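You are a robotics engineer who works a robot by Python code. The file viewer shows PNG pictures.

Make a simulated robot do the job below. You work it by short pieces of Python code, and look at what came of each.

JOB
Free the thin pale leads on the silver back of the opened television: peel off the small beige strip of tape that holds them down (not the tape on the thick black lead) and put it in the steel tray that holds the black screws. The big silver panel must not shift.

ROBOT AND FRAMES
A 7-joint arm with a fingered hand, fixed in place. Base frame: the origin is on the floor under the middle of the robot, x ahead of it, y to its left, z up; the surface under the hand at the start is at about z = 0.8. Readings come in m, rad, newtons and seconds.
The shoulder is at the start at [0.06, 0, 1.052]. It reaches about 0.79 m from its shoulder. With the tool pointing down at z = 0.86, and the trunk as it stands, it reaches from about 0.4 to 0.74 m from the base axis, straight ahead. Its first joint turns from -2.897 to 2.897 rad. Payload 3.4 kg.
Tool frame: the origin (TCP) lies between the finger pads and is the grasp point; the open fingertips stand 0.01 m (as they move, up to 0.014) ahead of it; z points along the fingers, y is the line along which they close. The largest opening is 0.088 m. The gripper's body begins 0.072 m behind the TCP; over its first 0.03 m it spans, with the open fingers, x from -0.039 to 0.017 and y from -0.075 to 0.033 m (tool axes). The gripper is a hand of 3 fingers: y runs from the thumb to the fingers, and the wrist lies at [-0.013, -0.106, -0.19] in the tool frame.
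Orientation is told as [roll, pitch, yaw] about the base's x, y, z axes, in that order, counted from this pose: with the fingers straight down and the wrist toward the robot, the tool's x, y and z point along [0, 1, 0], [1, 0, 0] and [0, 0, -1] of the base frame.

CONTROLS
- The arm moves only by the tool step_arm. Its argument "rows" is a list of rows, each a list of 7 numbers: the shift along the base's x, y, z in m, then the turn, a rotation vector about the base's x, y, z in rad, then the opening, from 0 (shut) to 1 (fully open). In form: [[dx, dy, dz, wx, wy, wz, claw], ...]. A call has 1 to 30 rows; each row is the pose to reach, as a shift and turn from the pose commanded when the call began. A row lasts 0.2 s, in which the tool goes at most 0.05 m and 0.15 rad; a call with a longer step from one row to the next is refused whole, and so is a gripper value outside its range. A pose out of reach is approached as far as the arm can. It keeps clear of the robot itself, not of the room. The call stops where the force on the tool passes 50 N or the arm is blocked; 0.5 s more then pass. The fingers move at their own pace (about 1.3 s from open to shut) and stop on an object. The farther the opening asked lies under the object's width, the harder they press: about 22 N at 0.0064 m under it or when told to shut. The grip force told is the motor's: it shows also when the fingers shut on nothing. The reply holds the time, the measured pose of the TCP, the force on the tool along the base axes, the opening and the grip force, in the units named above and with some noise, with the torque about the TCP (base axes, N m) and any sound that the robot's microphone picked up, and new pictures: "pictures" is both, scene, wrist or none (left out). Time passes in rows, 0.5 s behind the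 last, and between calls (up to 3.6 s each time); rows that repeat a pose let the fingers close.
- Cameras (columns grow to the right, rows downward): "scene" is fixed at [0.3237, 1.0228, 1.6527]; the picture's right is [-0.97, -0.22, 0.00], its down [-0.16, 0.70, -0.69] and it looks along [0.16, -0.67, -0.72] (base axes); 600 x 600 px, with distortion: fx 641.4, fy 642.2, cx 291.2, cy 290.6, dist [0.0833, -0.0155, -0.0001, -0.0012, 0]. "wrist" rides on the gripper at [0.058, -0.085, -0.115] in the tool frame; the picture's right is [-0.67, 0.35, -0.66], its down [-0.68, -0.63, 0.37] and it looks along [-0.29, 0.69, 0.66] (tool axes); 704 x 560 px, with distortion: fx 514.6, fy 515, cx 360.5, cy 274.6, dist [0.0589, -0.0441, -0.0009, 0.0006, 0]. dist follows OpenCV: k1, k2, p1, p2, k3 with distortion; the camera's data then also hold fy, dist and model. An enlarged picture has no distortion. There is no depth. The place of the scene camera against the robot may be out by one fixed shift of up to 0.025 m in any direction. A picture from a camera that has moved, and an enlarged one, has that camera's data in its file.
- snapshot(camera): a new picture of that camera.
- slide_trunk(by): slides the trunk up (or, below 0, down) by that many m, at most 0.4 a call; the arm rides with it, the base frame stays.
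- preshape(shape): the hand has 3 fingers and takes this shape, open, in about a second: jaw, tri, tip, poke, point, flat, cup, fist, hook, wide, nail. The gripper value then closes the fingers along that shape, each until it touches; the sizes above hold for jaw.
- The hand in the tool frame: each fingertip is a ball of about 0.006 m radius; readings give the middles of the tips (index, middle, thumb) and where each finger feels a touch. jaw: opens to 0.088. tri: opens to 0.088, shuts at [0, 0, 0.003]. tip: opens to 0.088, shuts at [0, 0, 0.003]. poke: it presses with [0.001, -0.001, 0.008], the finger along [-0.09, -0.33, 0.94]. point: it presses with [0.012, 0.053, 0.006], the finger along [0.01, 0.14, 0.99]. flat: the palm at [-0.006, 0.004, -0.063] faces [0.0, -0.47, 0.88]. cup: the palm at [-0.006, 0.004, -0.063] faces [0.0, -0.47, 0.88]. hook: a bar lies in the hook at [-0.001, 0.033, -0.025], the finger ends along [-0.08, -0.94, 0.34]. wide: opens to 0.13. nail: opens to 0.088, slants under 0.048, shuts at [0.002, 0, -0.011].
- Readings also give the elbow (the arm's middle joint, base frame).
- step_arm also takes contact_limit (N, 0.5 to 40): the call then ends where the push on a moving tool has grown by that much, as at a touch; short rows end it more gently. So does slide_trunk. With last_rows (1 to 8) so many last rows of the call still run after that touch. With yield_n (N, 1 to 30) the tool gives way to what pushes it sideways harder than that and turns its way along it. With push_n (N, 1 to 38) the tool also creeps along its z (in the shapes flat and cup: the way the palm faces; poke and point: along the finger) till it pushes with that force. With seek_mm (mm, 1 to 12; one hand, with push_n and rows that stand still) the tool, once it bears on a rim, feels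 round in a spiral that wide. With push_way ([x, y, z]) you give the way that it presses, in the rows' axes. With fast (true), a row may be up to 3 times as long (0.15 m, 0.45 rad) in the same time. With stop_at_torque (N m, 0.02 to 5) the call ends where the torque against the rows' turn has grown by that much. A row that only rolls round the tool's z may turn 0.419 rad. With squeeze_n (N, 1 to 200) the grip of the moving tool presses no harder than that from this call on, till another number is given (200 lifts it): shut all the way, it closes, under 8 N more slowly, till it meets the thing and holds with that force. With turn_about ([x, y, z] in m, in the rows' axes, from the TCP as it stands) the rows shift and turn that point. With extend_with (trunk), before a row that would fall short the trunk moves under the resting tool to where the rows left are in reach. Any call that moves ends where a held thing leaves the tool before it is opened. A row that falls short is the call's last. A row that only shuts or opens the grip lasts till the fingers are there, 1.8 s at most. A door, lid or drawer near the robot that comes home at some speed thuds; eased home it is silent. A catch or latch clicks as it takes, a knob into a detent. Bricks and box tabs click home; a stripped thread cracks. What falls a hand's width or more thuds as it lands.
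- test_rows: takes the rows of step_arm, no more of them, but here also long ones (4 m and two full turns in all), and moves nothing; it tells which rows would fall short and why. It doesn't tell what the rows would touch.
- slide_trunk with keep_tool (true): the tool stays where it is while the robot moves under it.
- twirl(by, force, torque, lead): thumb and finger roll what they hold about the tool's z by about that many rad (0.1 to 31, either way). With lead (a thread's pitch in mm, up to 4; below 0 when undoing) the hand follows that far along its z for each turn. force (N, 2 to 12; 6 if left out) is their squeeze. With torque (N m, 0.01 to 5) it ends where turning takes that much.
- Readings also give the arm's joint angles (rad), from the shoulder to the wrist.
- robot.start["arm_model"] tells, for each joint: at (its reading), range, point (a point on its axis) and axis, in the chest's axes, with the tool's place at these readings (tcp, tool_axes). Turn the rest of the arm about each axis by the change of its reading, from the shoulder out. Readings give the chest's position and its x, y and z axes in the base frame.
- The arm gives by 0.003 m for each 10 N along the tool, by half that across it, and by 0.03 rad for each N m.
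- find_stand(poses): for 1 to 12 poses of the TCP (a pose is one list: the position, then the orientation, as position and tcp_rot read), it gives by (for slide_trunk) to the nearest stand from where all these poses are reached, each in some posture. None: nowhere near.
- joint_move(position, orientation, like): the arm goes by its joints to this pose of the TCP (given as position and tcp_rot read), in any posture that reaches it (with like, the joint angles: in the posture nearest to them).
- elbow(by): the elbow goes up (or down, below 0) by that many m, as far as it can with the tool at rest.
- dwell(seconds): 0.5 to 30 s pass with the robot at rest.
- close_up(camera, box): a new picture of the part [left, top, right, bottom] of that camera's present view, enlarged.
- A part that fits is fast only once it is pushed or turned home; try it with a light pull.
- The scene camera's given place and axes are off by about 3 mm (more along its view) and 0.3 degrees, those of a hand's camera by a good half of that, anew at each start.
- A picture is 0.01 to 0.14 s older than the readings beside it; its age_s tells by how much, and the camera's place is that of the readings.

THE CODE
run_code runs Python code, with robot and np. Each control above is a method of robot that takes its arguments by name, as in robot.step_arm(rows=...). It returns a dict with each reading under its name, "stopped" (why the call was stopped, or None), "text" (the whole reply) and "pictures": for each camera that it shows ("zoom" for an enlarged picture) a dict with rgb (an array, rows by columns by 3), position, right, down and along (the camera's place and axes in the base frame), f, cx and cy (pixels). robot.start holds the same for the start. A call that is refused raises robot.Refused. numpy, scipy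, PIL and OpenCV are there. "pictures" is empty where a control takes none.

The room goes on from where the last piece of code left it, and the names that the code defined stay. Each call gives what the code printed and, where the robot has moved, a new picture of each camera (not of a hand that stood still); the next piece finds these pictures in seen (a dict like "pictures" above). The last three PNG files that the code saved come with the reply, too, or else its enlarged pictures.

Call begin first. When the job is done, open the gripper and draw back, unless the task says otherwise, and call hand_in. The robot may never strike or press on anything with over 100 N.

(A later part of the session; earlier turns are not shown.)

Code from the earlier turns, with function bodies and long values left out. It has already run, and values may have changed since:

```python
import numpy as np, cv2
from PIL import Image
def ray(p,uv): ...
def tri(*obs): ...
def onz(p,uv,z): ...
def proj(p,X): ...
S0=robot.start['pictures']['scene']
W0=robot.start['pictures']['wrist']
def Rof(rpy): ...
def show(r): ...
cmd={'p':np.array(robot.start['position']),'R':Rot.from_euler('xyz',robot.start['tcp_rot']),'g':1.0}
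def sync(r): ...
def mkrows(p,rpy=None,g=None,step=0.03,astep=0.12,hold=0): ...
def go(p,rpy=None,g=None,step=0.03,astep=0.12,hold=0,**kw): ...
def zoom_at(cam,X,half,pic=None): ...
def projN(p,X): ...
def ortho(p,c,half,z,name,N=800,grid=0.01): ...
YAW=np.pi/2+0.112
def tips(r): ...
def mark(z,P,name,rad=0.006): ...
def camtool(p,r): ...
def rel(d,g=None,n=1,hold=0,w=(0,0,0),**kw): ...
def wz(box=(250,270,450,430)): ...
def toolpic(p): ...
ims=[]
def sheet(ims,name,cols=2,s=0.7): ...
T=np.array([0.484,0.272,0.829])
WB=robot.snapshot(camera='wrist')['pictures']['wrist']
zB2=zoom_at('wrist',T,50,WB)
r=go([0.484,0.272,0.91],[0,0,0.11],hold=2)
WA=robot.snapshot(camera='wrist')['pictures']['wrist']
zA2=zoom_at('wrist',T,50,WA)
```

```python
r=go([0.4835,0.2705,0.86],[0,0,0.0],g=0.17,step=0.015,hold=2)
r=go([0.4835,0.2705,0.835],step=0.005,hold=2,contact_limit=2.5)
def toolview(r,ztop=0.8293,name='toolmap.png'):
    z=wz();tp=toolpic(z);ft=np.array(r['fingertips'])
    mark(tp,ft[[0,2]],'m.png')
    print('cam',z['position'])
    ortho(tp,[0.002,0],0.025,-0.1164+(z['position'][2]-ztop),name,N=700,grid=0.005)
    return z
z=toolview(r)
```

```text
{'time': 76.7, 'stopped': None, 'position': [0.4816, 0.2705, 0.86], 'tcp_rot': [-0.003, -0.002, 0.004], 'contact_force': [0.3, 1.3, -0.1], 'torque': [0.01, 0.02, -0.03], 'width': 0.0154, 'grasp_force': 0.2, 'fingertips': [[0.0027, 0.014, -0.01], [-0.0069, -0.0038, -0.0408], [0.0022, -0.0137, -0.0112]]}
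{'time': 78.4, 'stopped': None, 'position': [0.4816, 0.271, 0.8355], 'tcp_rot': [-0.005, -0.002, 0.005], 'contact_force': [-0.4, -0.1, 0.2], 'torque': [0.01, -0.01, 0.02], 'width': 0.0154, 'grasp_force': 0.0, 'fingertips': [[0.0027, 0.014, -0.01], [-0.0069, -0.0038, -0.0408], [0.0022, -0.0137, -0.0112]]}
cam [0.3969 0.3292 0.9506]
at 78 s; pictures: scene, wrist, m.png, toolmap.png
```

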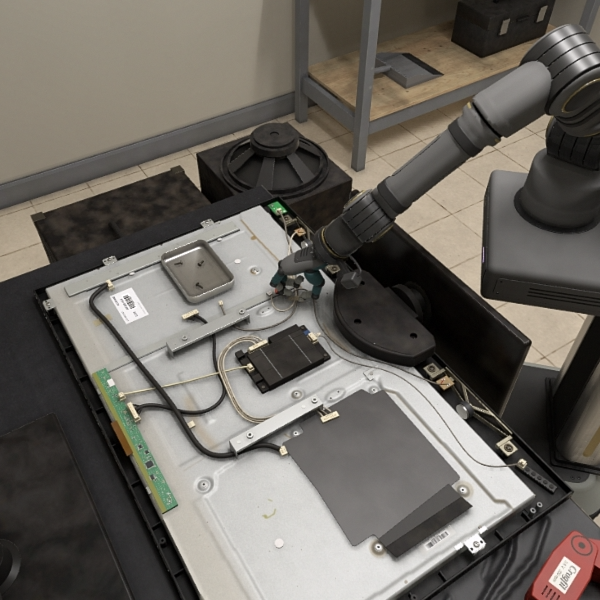

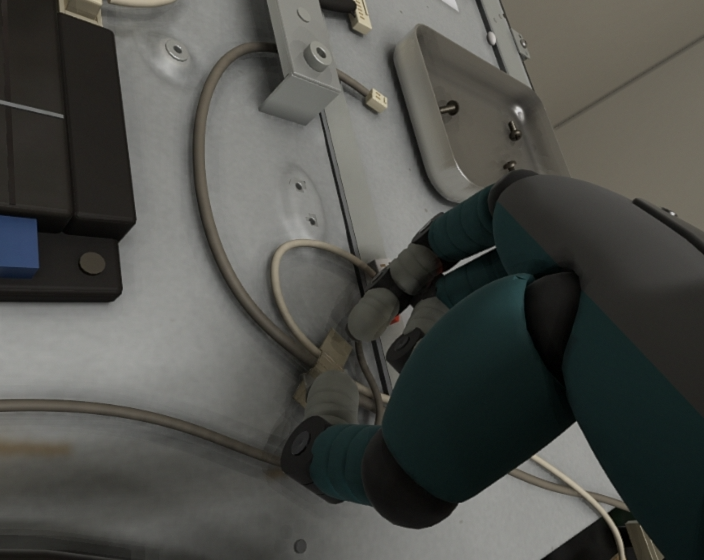

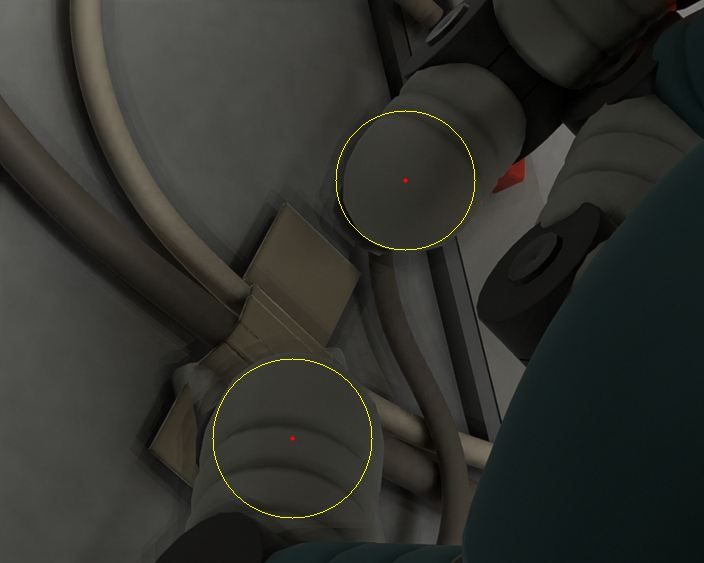

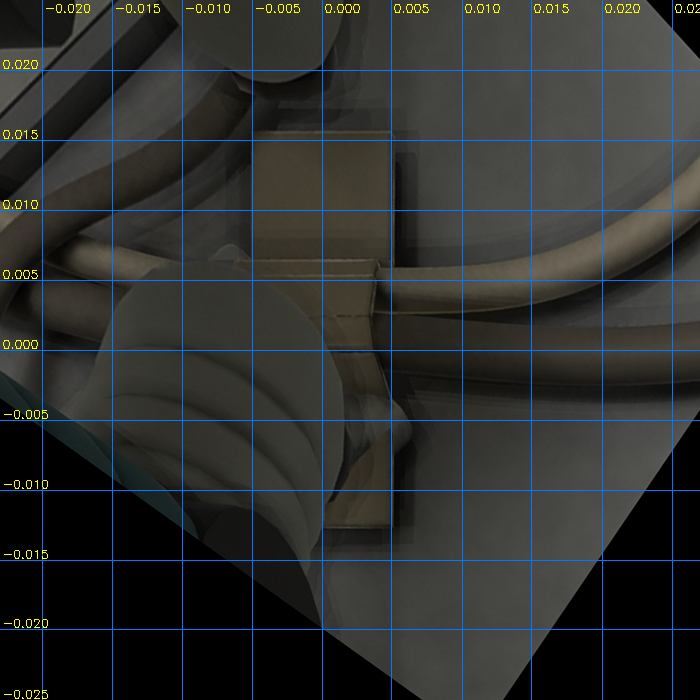

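```python
r=rel([0.0015,-0.002,-0.005],n=3,hold=1,contact_limit=2.5)
r=rel([0,0,0],n=10,push_n=2.5)
z=toolview(r)
zS=zoom_at('scene',np.array([0.487,0.272,0.833]),25)
Image.fromarray(zS['rgb']).save('s.png')
```

```text
{'time': 79.6, 'stopped': None, 'position': [0.4839, 0.2709, 0.8305], 'tcp_rot': [-0.003, -0.002, 0.005], 'contact_force': [0.0, 0.1, 0.9], 'mean force': None, 'width': 0.0154, 'grasp_force': 0.0, 'fingertips': [[0.0027, 0.014, -0.01], [-0.0069, -0.0038, -0.0408], [0.0022, -0.0137, -0.0112]], 'touch': None}
{'time': 82.3, 'stopped': None, 'position': [0.4849, 0.2711, 0.8254], 'tcp_rot': [-0.003, -0.002, 0.005], 'contact_force': [0.1, 0.2, 4.2], 'mean force': [0.06, 0.1, 1.41], 'width': 0.0151, 'grasp_force': 0.1, 'fingertips': [[0.0024, 0.0133, -0.0101], [-0.0069, -0.0038, -0.0408], [0.0008, -0.0135, -0.0106]], 'touch': [[0.0045, 0.0095, -0.0044], None, [-0.0001, -0.0116, -0.0053]]}
cam [0.3983 0.3278 0.9416]
at 82 s; pictures: scene, wrist, m.png, toolmap.png, s.png
```

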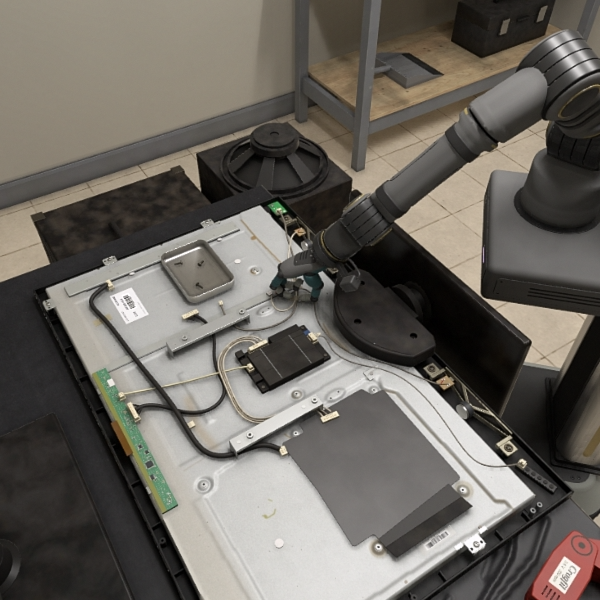

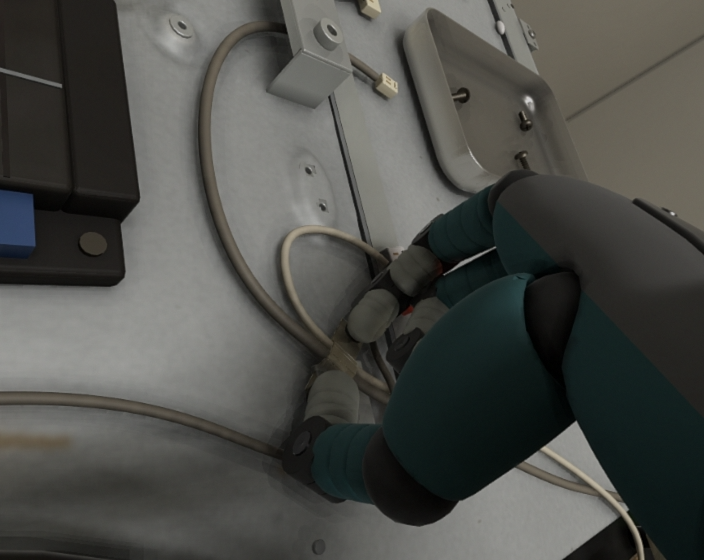

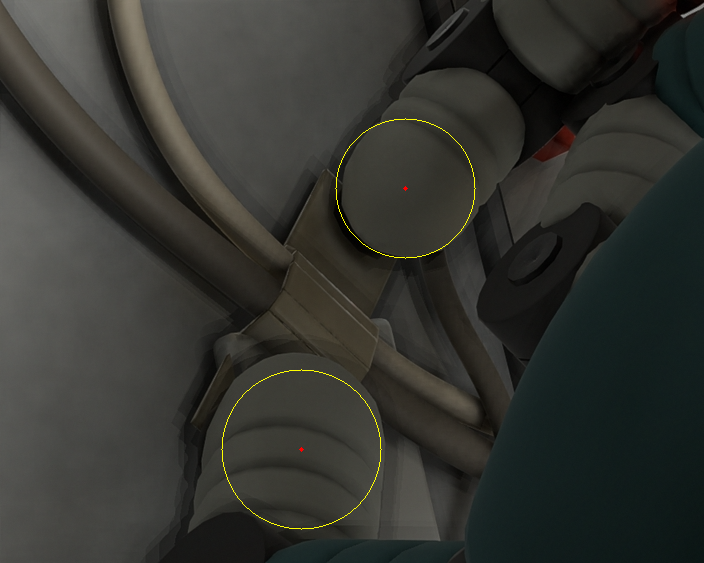

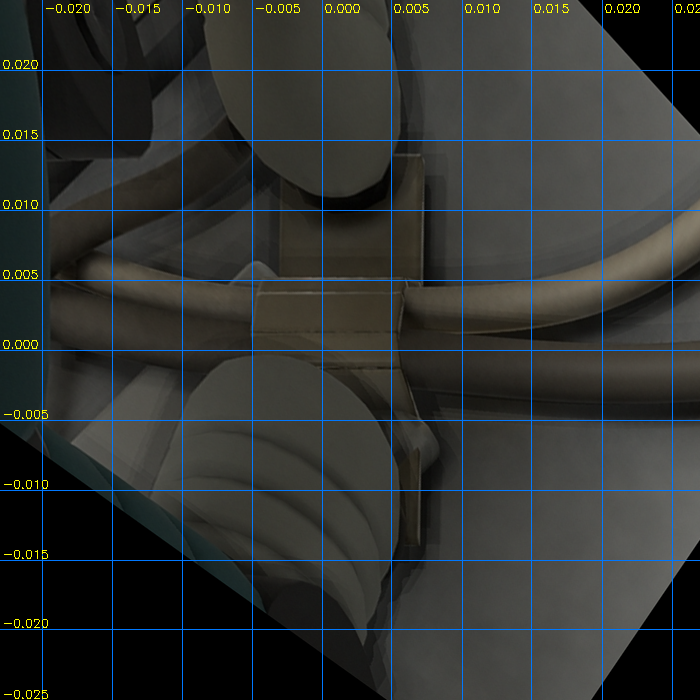

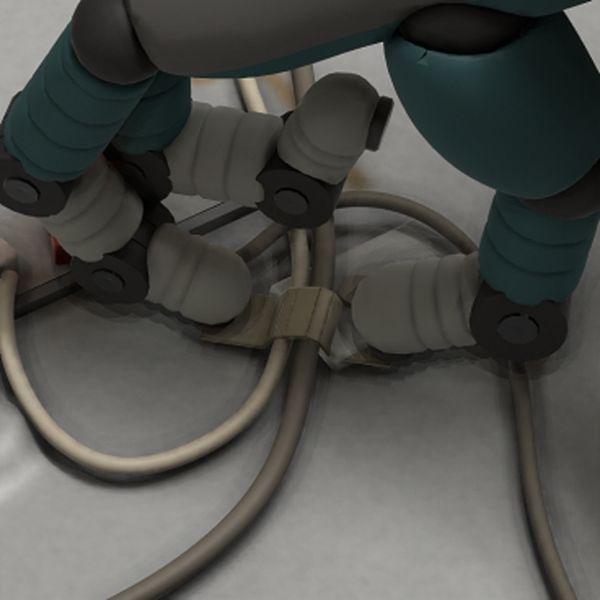

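```python
r=rel([0,0,0],g=0.0,n=8,push_n=2,squeeze_n=5)
z=wz()
zS=zoom_at('scene',np.array([0.487,0.272,0.833]),25)
```

```text
{'time': 84.2, 'stopped': None, 'position': [0.486, 0.2695, 0.8258], 'tcp_rot': [-0.003, -0.002, 0.005], 'contact_force': [2.8, 0.4, 1.9], 'mean force': [2.23, 0.35, 2.54], 'width': 0.0037, 'grasp_force': 5.0, 'fingertips': [[0.0038, 0.0073, -0.0098], [-0.0067, -0.0026, -0.0468], [0.0025, -0.01, -0.0123]], 'touch': [[0.0013, 0.0025, -0.0045], None, [-0.0015, -0.0048, -0.0058]]}
at 84 s; pictures: scene, wrist, 173_zoom.png, 175_zoom.png
```

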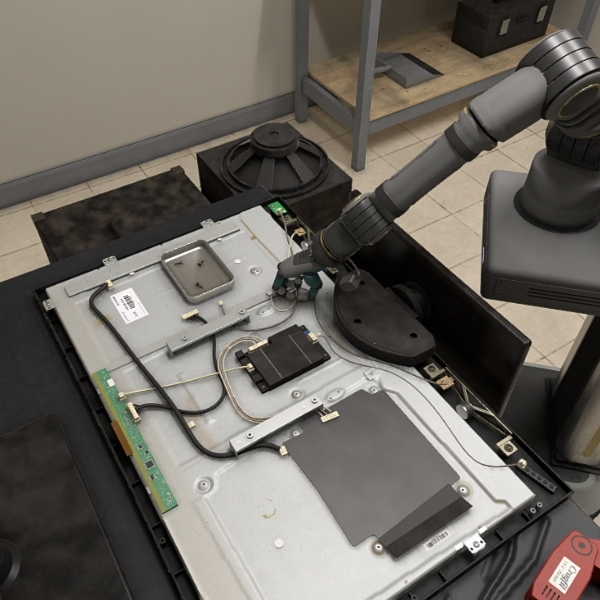

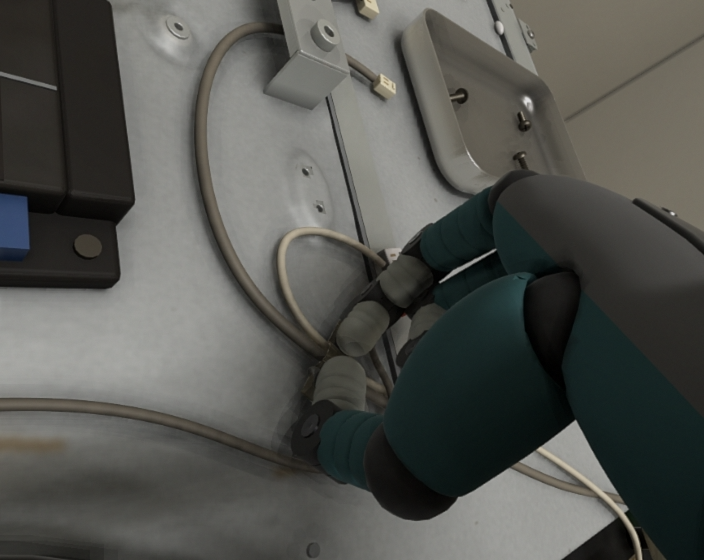

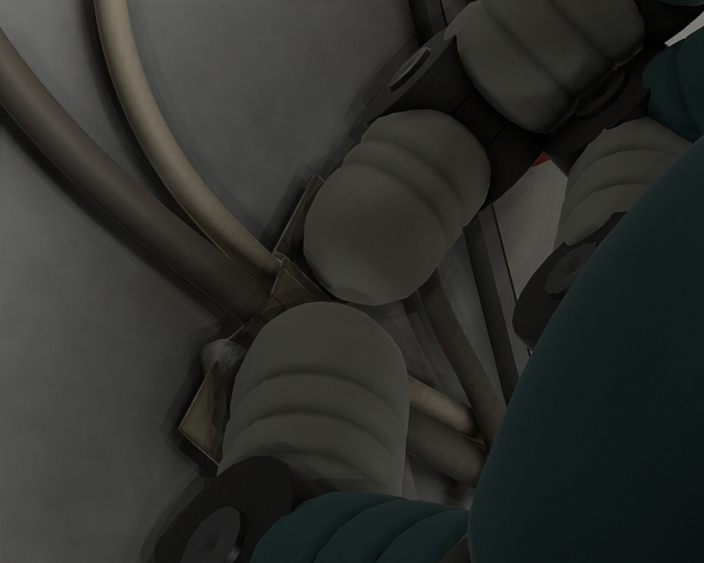

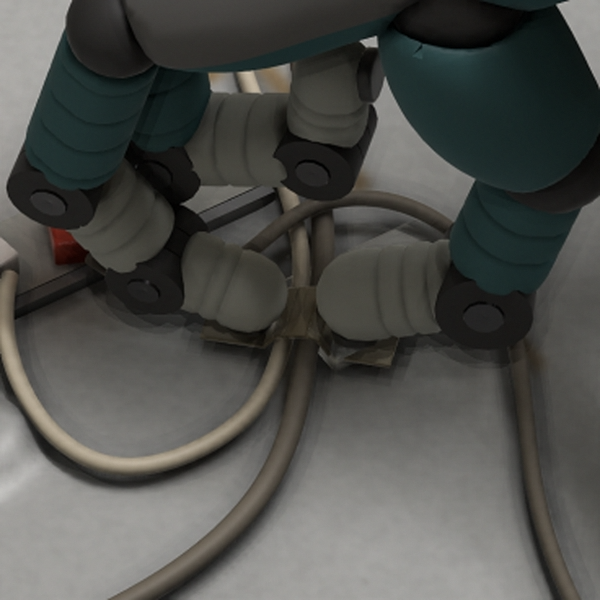

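```python
ims=[]
for dz in [0.0015,0.002,0.003,0.004]:
    r=rel([0,0,dz],n=2,hold=3)
    ims.append(zoom_at('scene',np.array([0.487,0.272,0.835]),25)['rgb'])
    if r['stopped']: break
sheet(ims,'sheet.png',s=0.8)
Image.fromarray(wz()['rgb']).save('w.png')
```

```text
{'time': 85.3, 'stopped': None, 'position': [0.4854, 0.2706, 0.8265], 'tcp_rot': [-0.005, -0.002, 0.005], 'contact_force': [2.1, -0.6, 1.4], 'mean force': [1.99, 0.63, 0.96], 'width': 0.0029, 'grasp_force': 4.6, 'fingertips': [[0.0024, 0.0059, -0.0108], [-0.0066, -0.0016, -0.047], [0.0014, -0.0096, -0.0119]], 'touch': [[0.0, 0.0022, -0.0057], None, [-0.0009, -0.0049, -0.0067]]}
{'time': 86.4, 'stopped': 'stopped in row 4: the held thing left the tool; the commanded pose is now the measured one', 'position': [0.4834, 0.2698, 0.8276], 'tcp_rot': [-0.005, -0.002, 0.005], 'contact_force': [0.2, -0.2, 0.0], 'mean force': [0.47, -0.39, -0.32], 'width': 0.0, 'grasp_force': 4.9, 'fingertips': [[0.0031, 0.0028, -0.0123], [-0.0074, -0.0026, -0.0476], [0.0017, -0.0068, -0.013]], 'touch': None}
at 86 s; pictures: scene, wrist, sheet.png, w.png
```

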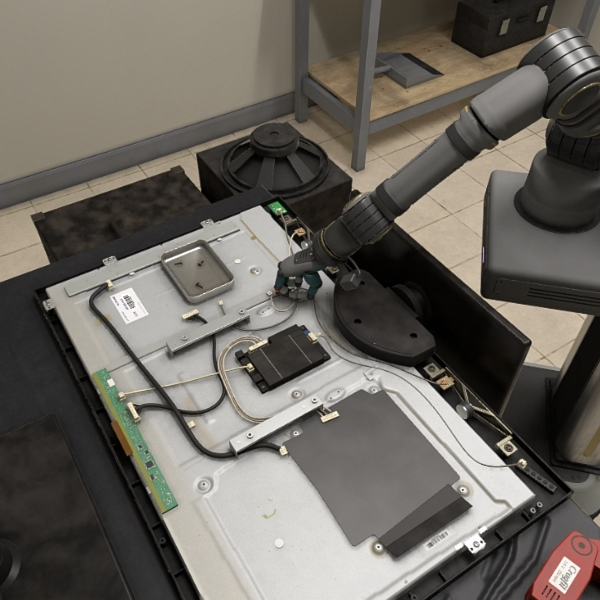

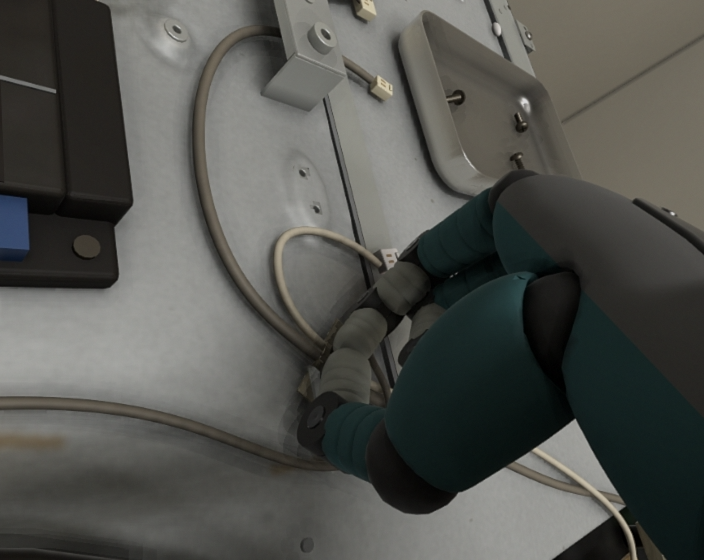

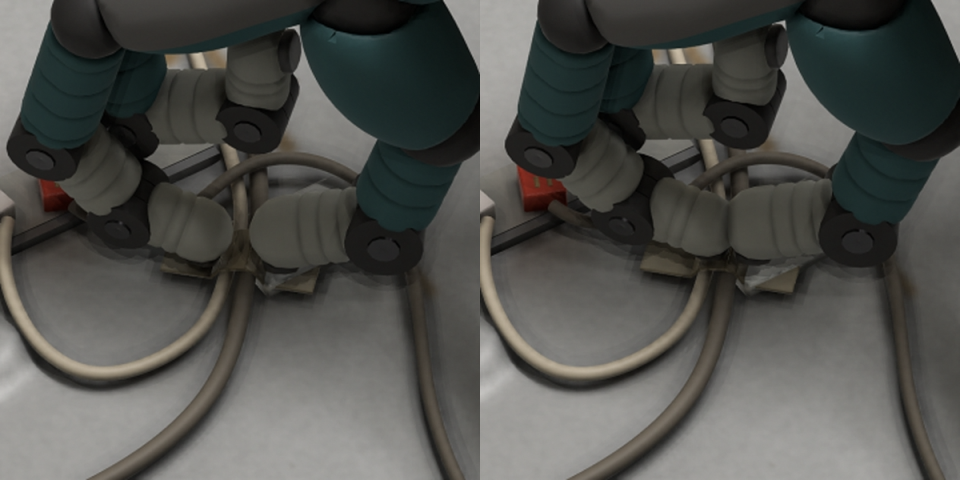

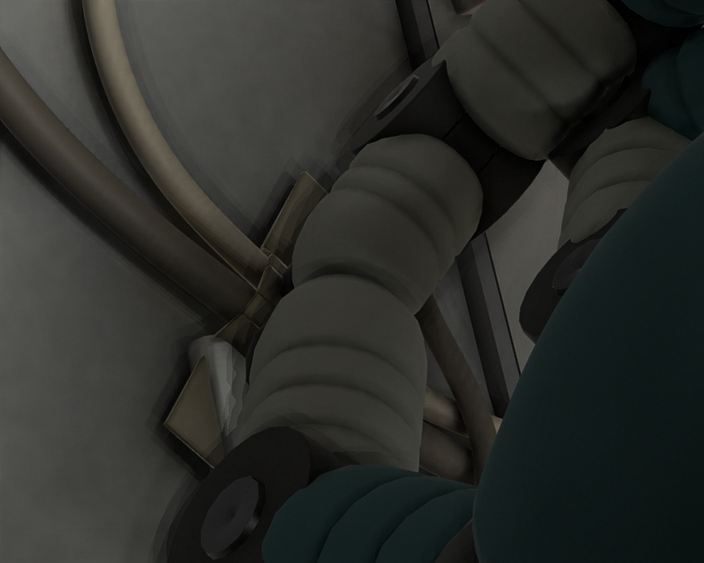

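```python
r=rel([0,0,0.012],n=3)
r=go([0.484,0.270,0.885],[0,0,0.0],step=0.015,hold=1)
r=robot.preshape(shape='tip');show(r);cmd['g']=1.0
ims=[]
for g in [0.17,0.08]:
    r=go(cmd['p'],g=g,hold=2)
    ims.append(zoom_at('scene',np.array([0.487,0.272,0.885]),35)['rgb'])
r=go(cmd['p'],g=0.17,hold=2)
sheet(ims,'sheet.png',s=0.8)
T=np.array([0.484,0.272,0.829])
ortho(zoom_at('wrist',T,140),T,0.05,0.829,'map.png')
Image.fromarray(zoom_at('scene',T,30)['rgb']).save('s.png')
```

```text
{'time': 87.5, 'stopped': None, 'position': [0.4845, 0.2685, 0.84], 'tcp_rot': [-0.005, -0.002, 0.005], 'contact_force': [-0.6, 0.1, 0.6], 'mean force': None, 'width': 0.0, 'grasp_force': 4.7, 'fingertips': [[0.0031, 0.0028, -0.0123], [-0.0074, -0.0026, -0.0476], [0.0017, -0.0068, -0.013]], 'touch': None}
{'time': 88.8, 'stopped': None, 'position': [0.484, 0.2691, 0.8853], 'tcp_rot': [0.001, 0.0, -0.001], 'contact_force': [-1.4, -0.2, 0.5], 'torque': [0.04, 0.0, 0.02], 'width': 0.0, 'grasp_force': 5.4, 'fingertips': [[0.0031, 0.0028, -0.0123], [-0.0074, -0.0026, -0.0476], [0.0017, -0.0068, -0.013]]}
{'time': 89.7, 'stopped': None, 'position': [0.4842, 0.2692, 0.8854], 'tcp_rot': [0.003, 0.0, -0.002], 'contact_force': [-0.5, -0.2, 0.0], 'torque': [0.0, 0.0, -0.01], 'width': 0.0787, 'grasp_force': 0.1, 'fingertips': [[-0.0003, 0.0482, 0.0011], [-0.0075, -0.0019, -0.0405], [0.0008, -0.0462, 0.0021]]}
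{'time': 92.1, 'stopped': None, 'position': [0.4841, 0.2692, 0.8854], 'tcp_rot': [0.003, 0.0, -0.002], 'contact_force': [0.9, 0.8, 0.1], 'torque': [0.01, 0.02, 0.03], 'width': 0.0151, 'grasp_force': 0.1, 'fingertips': [[0.001, 0.0127, 0.0023], [-0.0081, -0.0031, -0.0405], [0.0006, -0.0137, 0.0026]]}
{'time': 93.3, 'stopped': None, 'position': [0.4842, 0.2692, 0.8854], 'tcp_rot': [0.003, 0.0, -0.002], 'contact_force': [0.2, -0.3, -0.9], 'torque': [0.01, -0.02, -0.01], 'width': 0.0061, 'grasp_force': 0.0, 'fingertips': [[0.0002, 0.009, 0.0033], [-0.0083, -0.0032, -0.0389], [-0.0006, -0.01, 0.0021]]}
{'time': 94.5, 'stopped': None, 'position': [0.4841, 0.2692, 0.8854], 'tcp_rot': [0.003, 0.0, -0.002], 'contact_force': [-0.2, 0.5, 0.5], 'torque': [-0.03, -0.01, -0.01], 'width': 0.0123, 'grasp_force': 0.0, 'fingertips': [[-0.0005, 0.0131, 0.0036], [-0.0069, -0.0034, -0.0404], [0.0004, -0.0138, 0.0018]]}
at 95 s; pictures: scene, wrist, sheet.png, map.png, s.png
```

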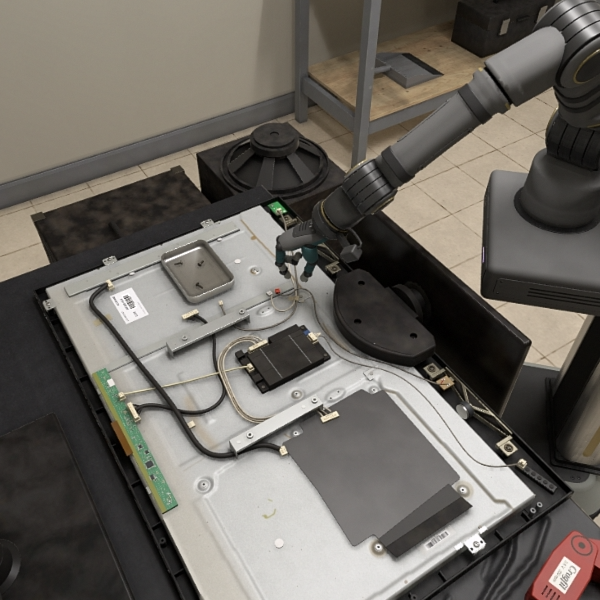

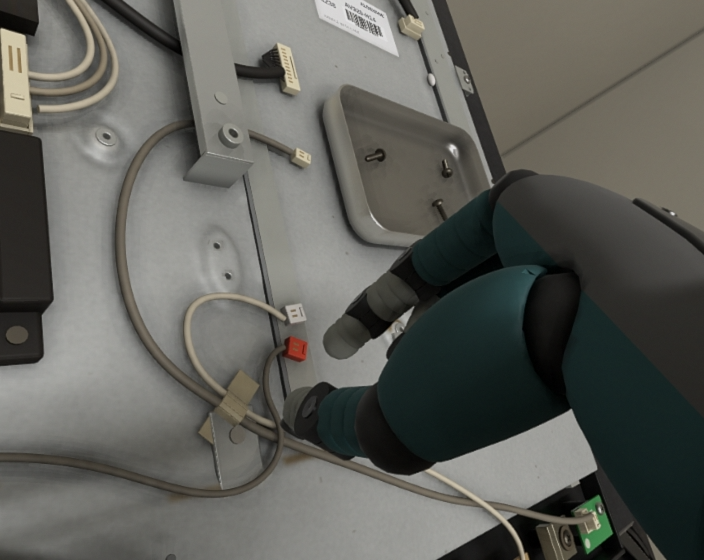

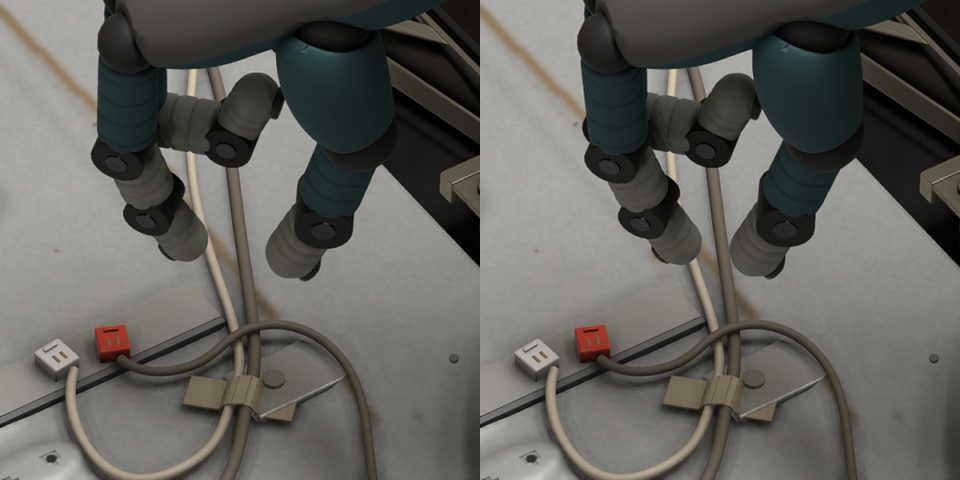

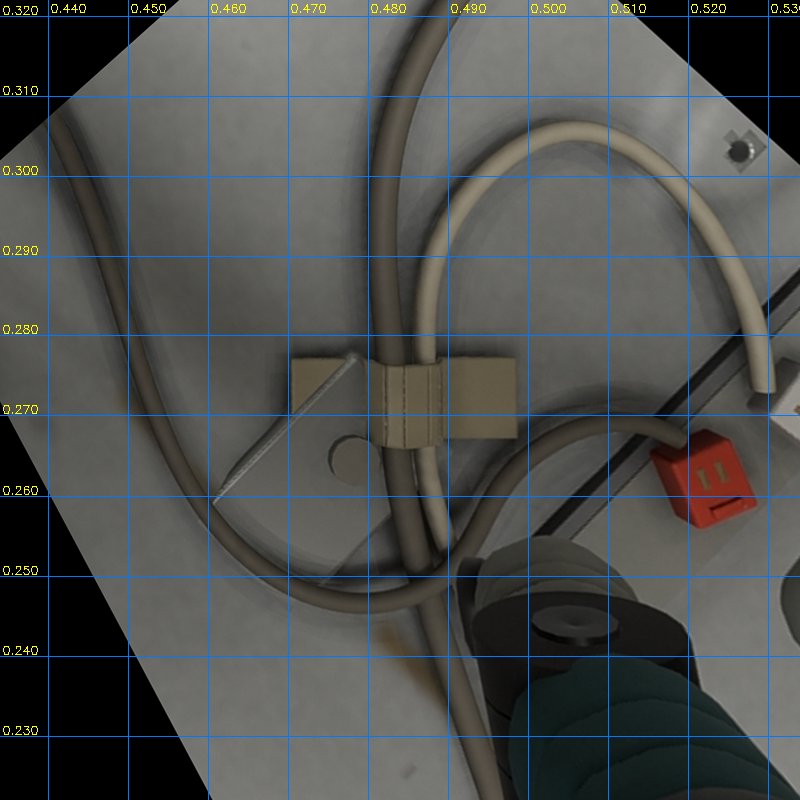

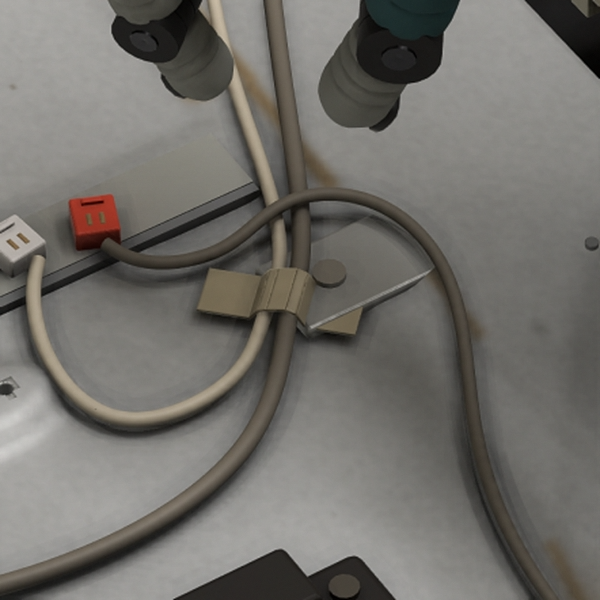

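```python
r=go([0.4845,0.272,0.858],step=0.01,hold=1)
r=go([0.4845,0.272,0.845],step=0.004,hold=2,contact_limit=2.5)
def wz(box=(230,290,430,450)): return robot.close_up(camera='wrist',box=list(box))['pictures']['zoom']
z=toolview(r)
zS=zoom_at('scene',np.array([0.487,0.272,0.833]),25)
Image.fromarray(zS['rgb']).save('s.png')
```

```text
{'time': 95.7, 'stopped': None, 'position': [0.4841, 0.2718, 0.8573], 'tcp_rot': [0.003, 0.0, -0.002], 'contact_force': [0.0, 0.0, -0.9], 'torque': [0.01, -0.01, 0.02], 'width': 0.0123, 'grasp_force': 0.0, 'fingertips': [[-0.0005, 0.0131, 0.0036], [-0.0069, -0.0034, -0.0404], [0.0004, -0.0138, 0.0018]]}
{'time': 97.1, 'stopped': None, 'position': [0.4854, 0.2742, 0.844], 'tcp_rot': [0.001, 0.0, -0.002], 'contact_force': [-0.1, 0.5, 0.3], 'torque': [-0.03, -0.02, 0.02], 'width': 0.0123, 'grasp_force': 0.0, 'fingertips': [[-0.0005, 0.0131, 0.0036], [-0.0069, -0.0034, -0.0404], [0.0004, -0.0138, 0.0018]]}
cam [0.3994 0.3308 0.9593]
at 97 s; pictures: scene, wrist, m.png, toolmap.png, s.png
```

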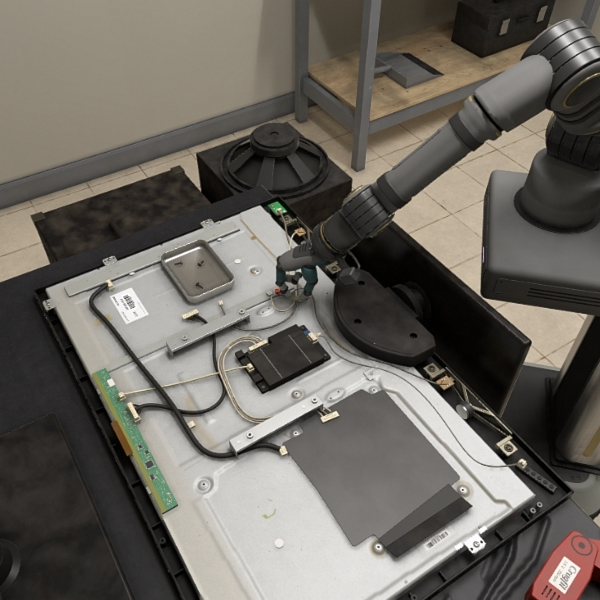

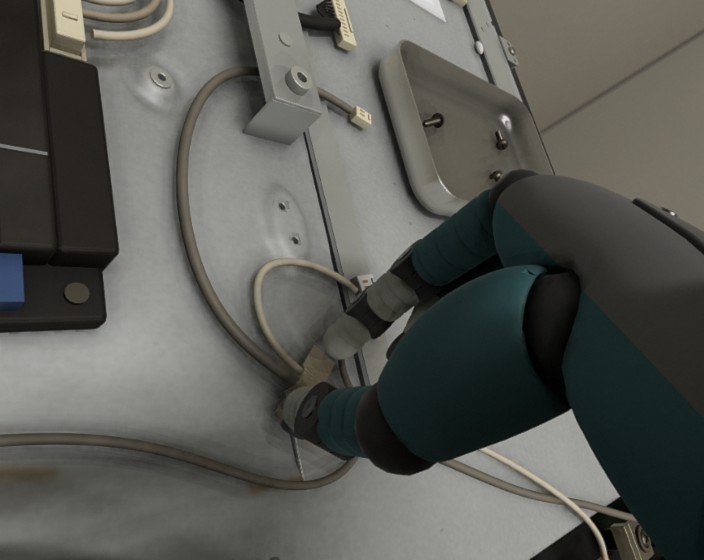

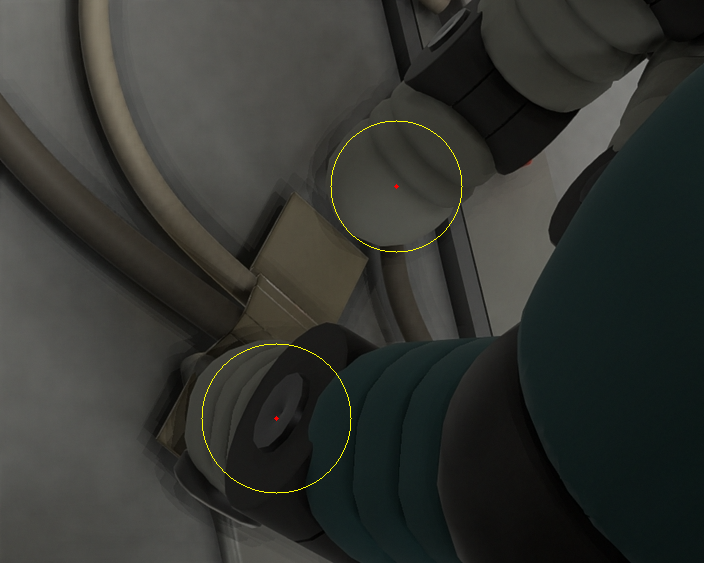

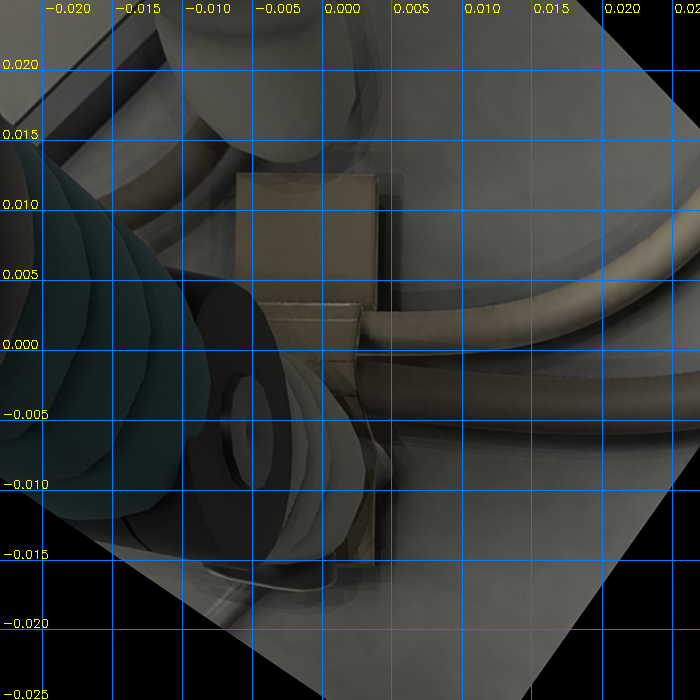

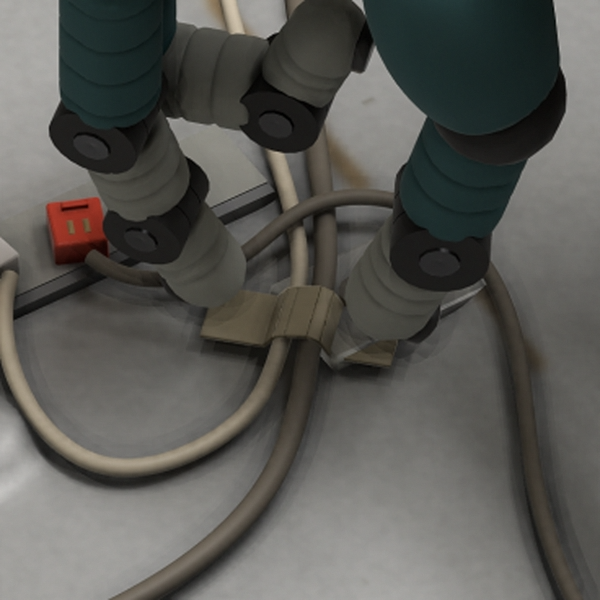

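```python
r=rel([-0.0008,-0.0012,-0.002],n=2,hold=1,contact_limit=2.5)
r=rel([0,0,0],n=10,push_n=2)
ims=[zoom_at('scene',np.array([0.487,0.272,0.833]),20)['rgb']]
r=rel([0,0,0],g=0.0,n=8,push_n=2,squeeze_n=5)
ims.append(zoom_at('scene',np.array([0.487,0.272,0.833]),20)['rgb'])
sheet(ims,'sheet.png',s=0.9)
Image.fromarray(wz()['rgb']).save('w.png')
```

```text
{'time': 97.9, 'stopped': None, 'position': [0.484, 0.2716, 0.8438], 'tcp_rot': [0.003, 0.0, -0.002], 'contact_force': [0.5, -0.8, 0.8], 'mean force': None, 'width': 0.0123, 'grasp_force': 0.1, 'fingertips': [[-0.0005, 0.0131, 0.0036], [-0.0069, -0.0034, -0.0404], [0.0004, -0.0138, 0.0018]], 'touch': None}
{'time': 100.6, 'stopped': None, 'position': [0.4834, 0.2733, 0.8394], 'tcp_rot': [0.003, -0.002, -0.002], 'contact_force': [-0.7, 0.0, 3.2], 'mean force': [0.16, -0.01, 1.53], 'width': 0.0136, 'grasp_force': 0.0, 'fingertips': [[-0.0004, 0.0132, 0.0036], [-0.0069, -0.0034, -0.0404], [0.0004, -0.0138, 0.0018]], 'touch': [[0.002, 0.0151, 0.01], None, [0.0028, -0.017, 0.0097]]}
{'time': 102.4, 'stopped': None, 'position': [0.4832, 0.2734, 0.8398], 'tcp_rot': [0.003, 0.0, -0.002], 'contact_force': [-2.6, 0.5, 1.4], 'mean force': [-0.8, 0.1, 1.83], 'width': 0.0053, 'grasp_force': 4.9, 'fingertips': [[0.0016, 0.0049, 0.0023], [-0.0074, -0.0033, -0.0467], [-0.0007, -0.0041, 0.0025]], 'touch': [None, None, [0.0004, -0.0007, 0.0042]]}
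at 102 s; pictures: scene, wrist, sheet.png, w.png
```

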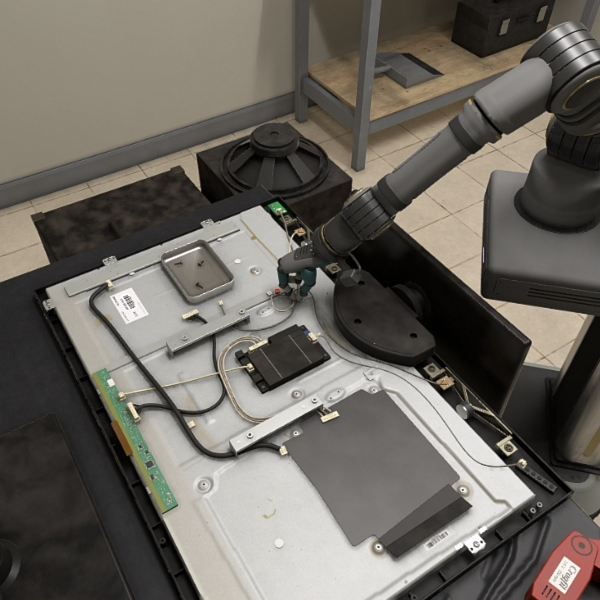

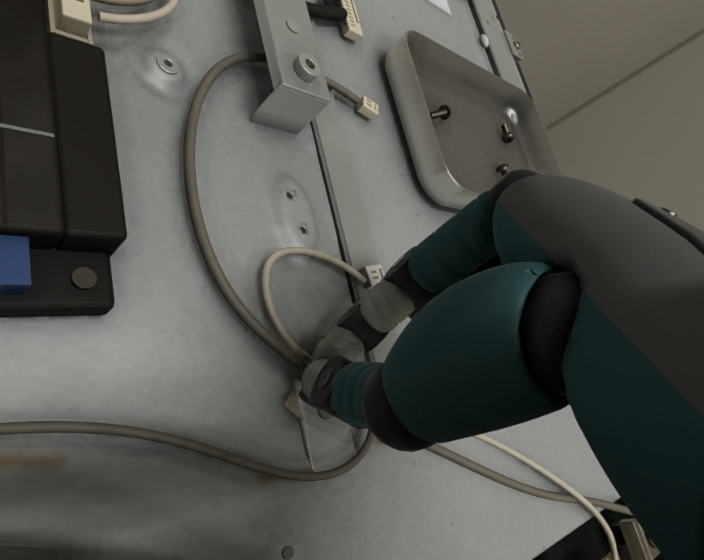

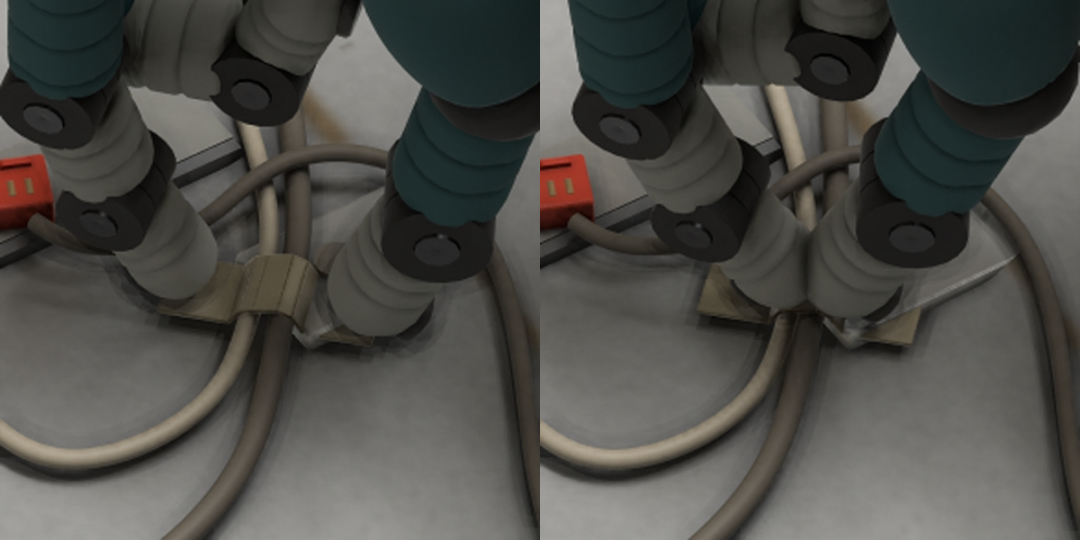

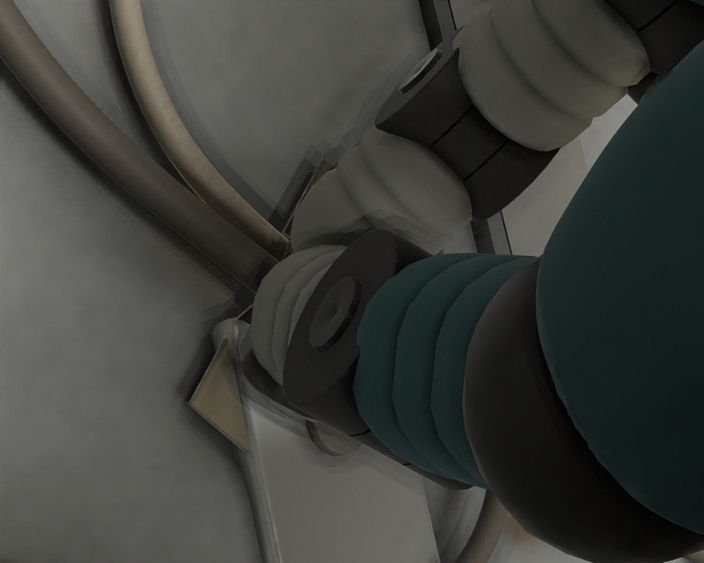

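```python
ims=[]
for dz in [0.002,0.003]:
    r=rel([0,0,dz],n=2,hold=3)
    ims.append(zoom_at('scene',np.array([0.487,0.272,0.835]),20)['rgb'])
sheet(ims,'sheet.png',s=0.9)
Image.fromarray(wz()['rgb']).save('w.png')
```

```text
{'time': 103.6, 'stopped': 'stopped in row 4: the held thing left the tool; the commanded pose is now the measured one', 'position': [0.4833, 0.2744, 0.8404], 'tcp_rot': [0.003, 0.0, -0.002], 'contact_force': [-1.4, -0.1, 2.1], 'mean force': [-1.04, -0.12, 0.92], 'width': 0.0, 'grasp_force': 0.1, 'fingertips': [[0.0009, 0.0058, 0.004], [-0.0068, -0.003, -0.0405], [0.0001, -0.0044, 0.0026]], 'touch': [None, None, [0.0001, -0.0011, 0.0063]]}
{'time': 105.3, 'stopped': None, 'position': [0.4824, 0.273, 0.8437], 'tcp_rot': [0.003, 0.0, -0.002], 'contact_force': [0.1, 0.4, 0.2], 'mean force': [-0.22, 0.17, 0.4], 'width': 0.0, 'grasp_force': 5.3, 'fingertips': [[0.0021, 0.0018, 0.0036], [-0.0071, -0.0025, -0.042], [-0.0007, -0.0057, 0.0028]], 'touch': None}
at 106 s; pictures: scene, wrist, sheet.png, w.png
```

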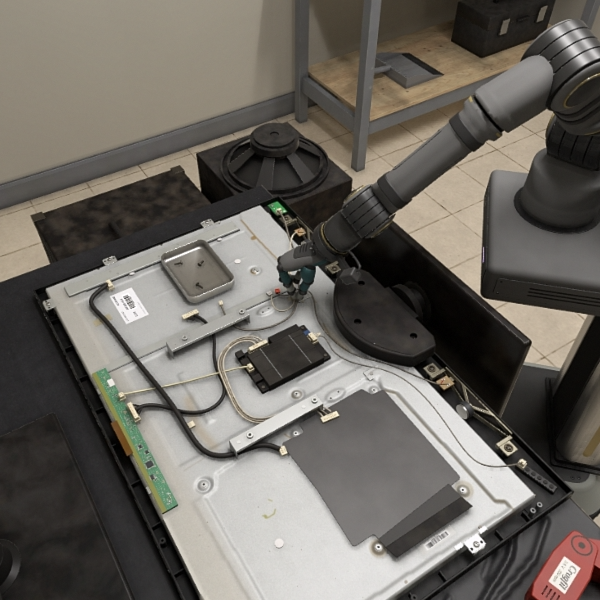

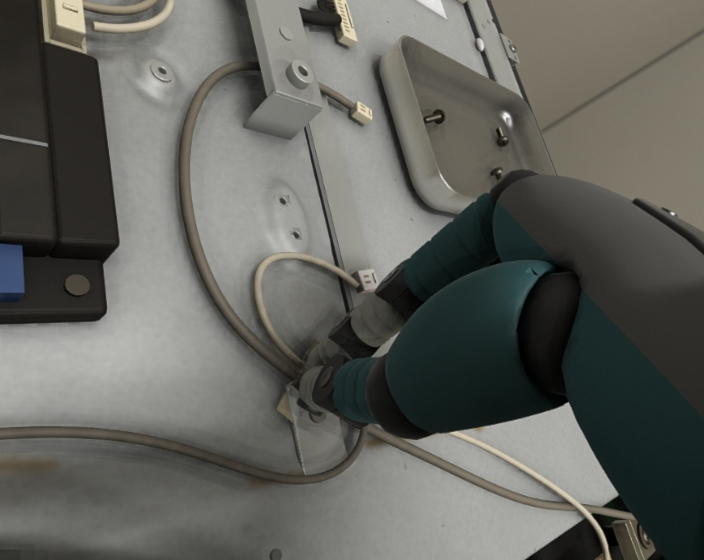

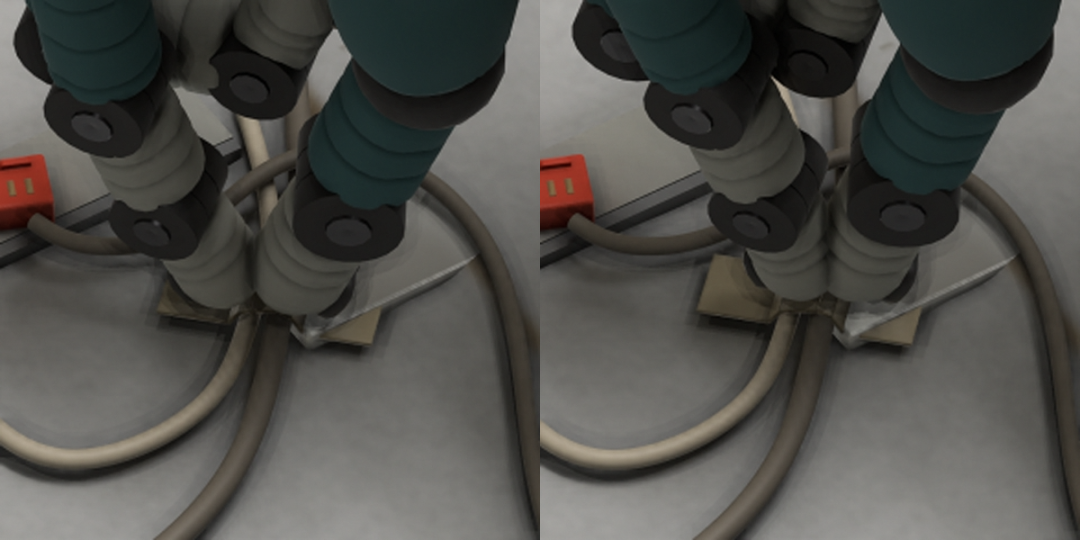

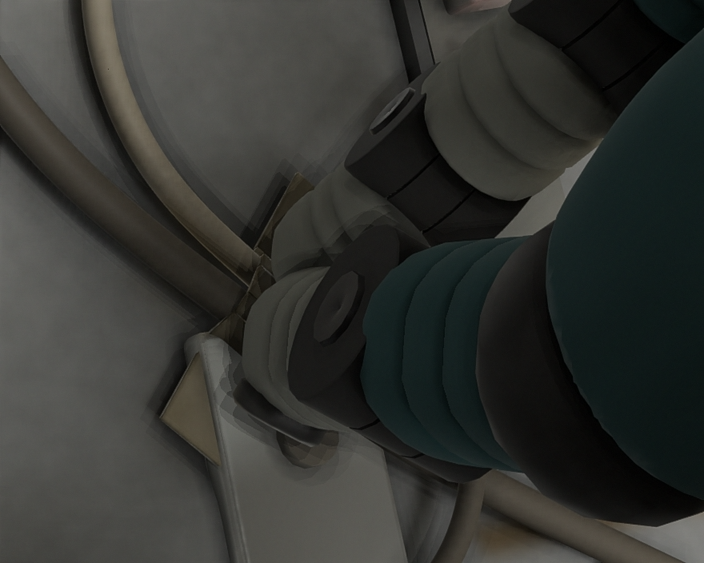

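```python
import os
print(sorted(os.listdir('.'))[95:125])
r=rel([0,0,0.012],n=3)
r=go([0.484,0.270,0.90],[0,0,0.0],step=0.015,hold=1)
r=robot.preshape(shape='nail');show(r);cmd['g']=1.0
r=go([0.480,0.270,0.90],[0,0,np.pi/2],g=0.14,hold=2)
r=go([0.479,0.272,0.86],[0,-0.04,np.pi/2],step=0.012,hold=2)
T=np.array([0.484,0.272,0.829])
zL=zoom_at('wrist',T,45)
Image.fromarray(zL['rgb']).save('w.png')
ortho(zoom_at('wrist',T,140),T,0.03,0.8293,'map.png',grid=0.005)
```

```text
[]
{'time': 106.8, 'stopped': None, 'position': [0.4838, 0.2713, 0.8555], 'tcp_rot': [0.003, 0.0, -0.002], 'contact_force': [-0.8, -0.2, 0.0], 'mean force': None, 'width': 0.0, 'grasp_force': 5.4, 'fingertips': [[0.0012, 0.0038, 0.004], [-0.0066, -0.0036, -0.0438], [0.0, -0.0045, 0.0033]], 'touch': None}
{'time': 108.1, 'stopped': None, 'position': [0.4822, 0.2708, 0.8991], 'tcp_rot': [0.003, 0.0, -0.002], 'contact_force': [-0.1, -0.9, -0.2], 'torque': [0.0, 0.01, -0.01], 'width': 0.0, 'grasp_force': 5.1, 'fingertips': [[0.0009, 0.0041, 0.0032], [-0.0062, -0.0021, -0.0476], [0.0, -0.0045, 0.0033]]}
{'time': 109.0, 'stopped': None, 'position': [0.4823, 0.2709, 0.8993], 'tcp_rot': [0.003, 0.0, -0.002], 'contact_force': [0.7, -0.7, -0.3], 'torque': [0.0, 0.01, -0.01], 'width': 0.0783, 'grasp_force': 0.2, 'fingertips': [[-0.0002, 0.0462, 0.0029], [-0.0068, -0.0017, -0.042], [0.0004, -0.0467, 0.0014]]}
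{'time': 112.4, 'stopped': None, 'position': [0.4804, 0.2704, 0.8994], 'tcp_rot': [-0.001, 0.0, 1.568], 'contact_force': [-0.7, 0.1, -0.9], 'torque': [-0.03, 0.0, 0.03], 'width': 0.0125, 'grasp_force': 0.0, 'fingertips': [[0.0015, 0.013, -0.0108], [-0.0073, -0.0035, -0.0394], [0.002, -0.0134, -0.0104]]}
{'time': 113.7, 'stopped': None, 'position': [0.4799, 0.2727, 0.8606], 'tcp_rot': [-0.001, -0.039, 1.566], 'contact_force': [1.1, -0.6, 0.2], 'torque': [0.0, -0.02, 0.0], 'width': 0.0125, 'grasp_force': 0.2, 'fingertips': [[0.0015, 0.013, -0.0108], [-0.0073, -0.0035, -0.0394], [0.002, -0.0134, -0.0104]]}
at 114 s; pictures: scene, wrist, w.png, map.png
```

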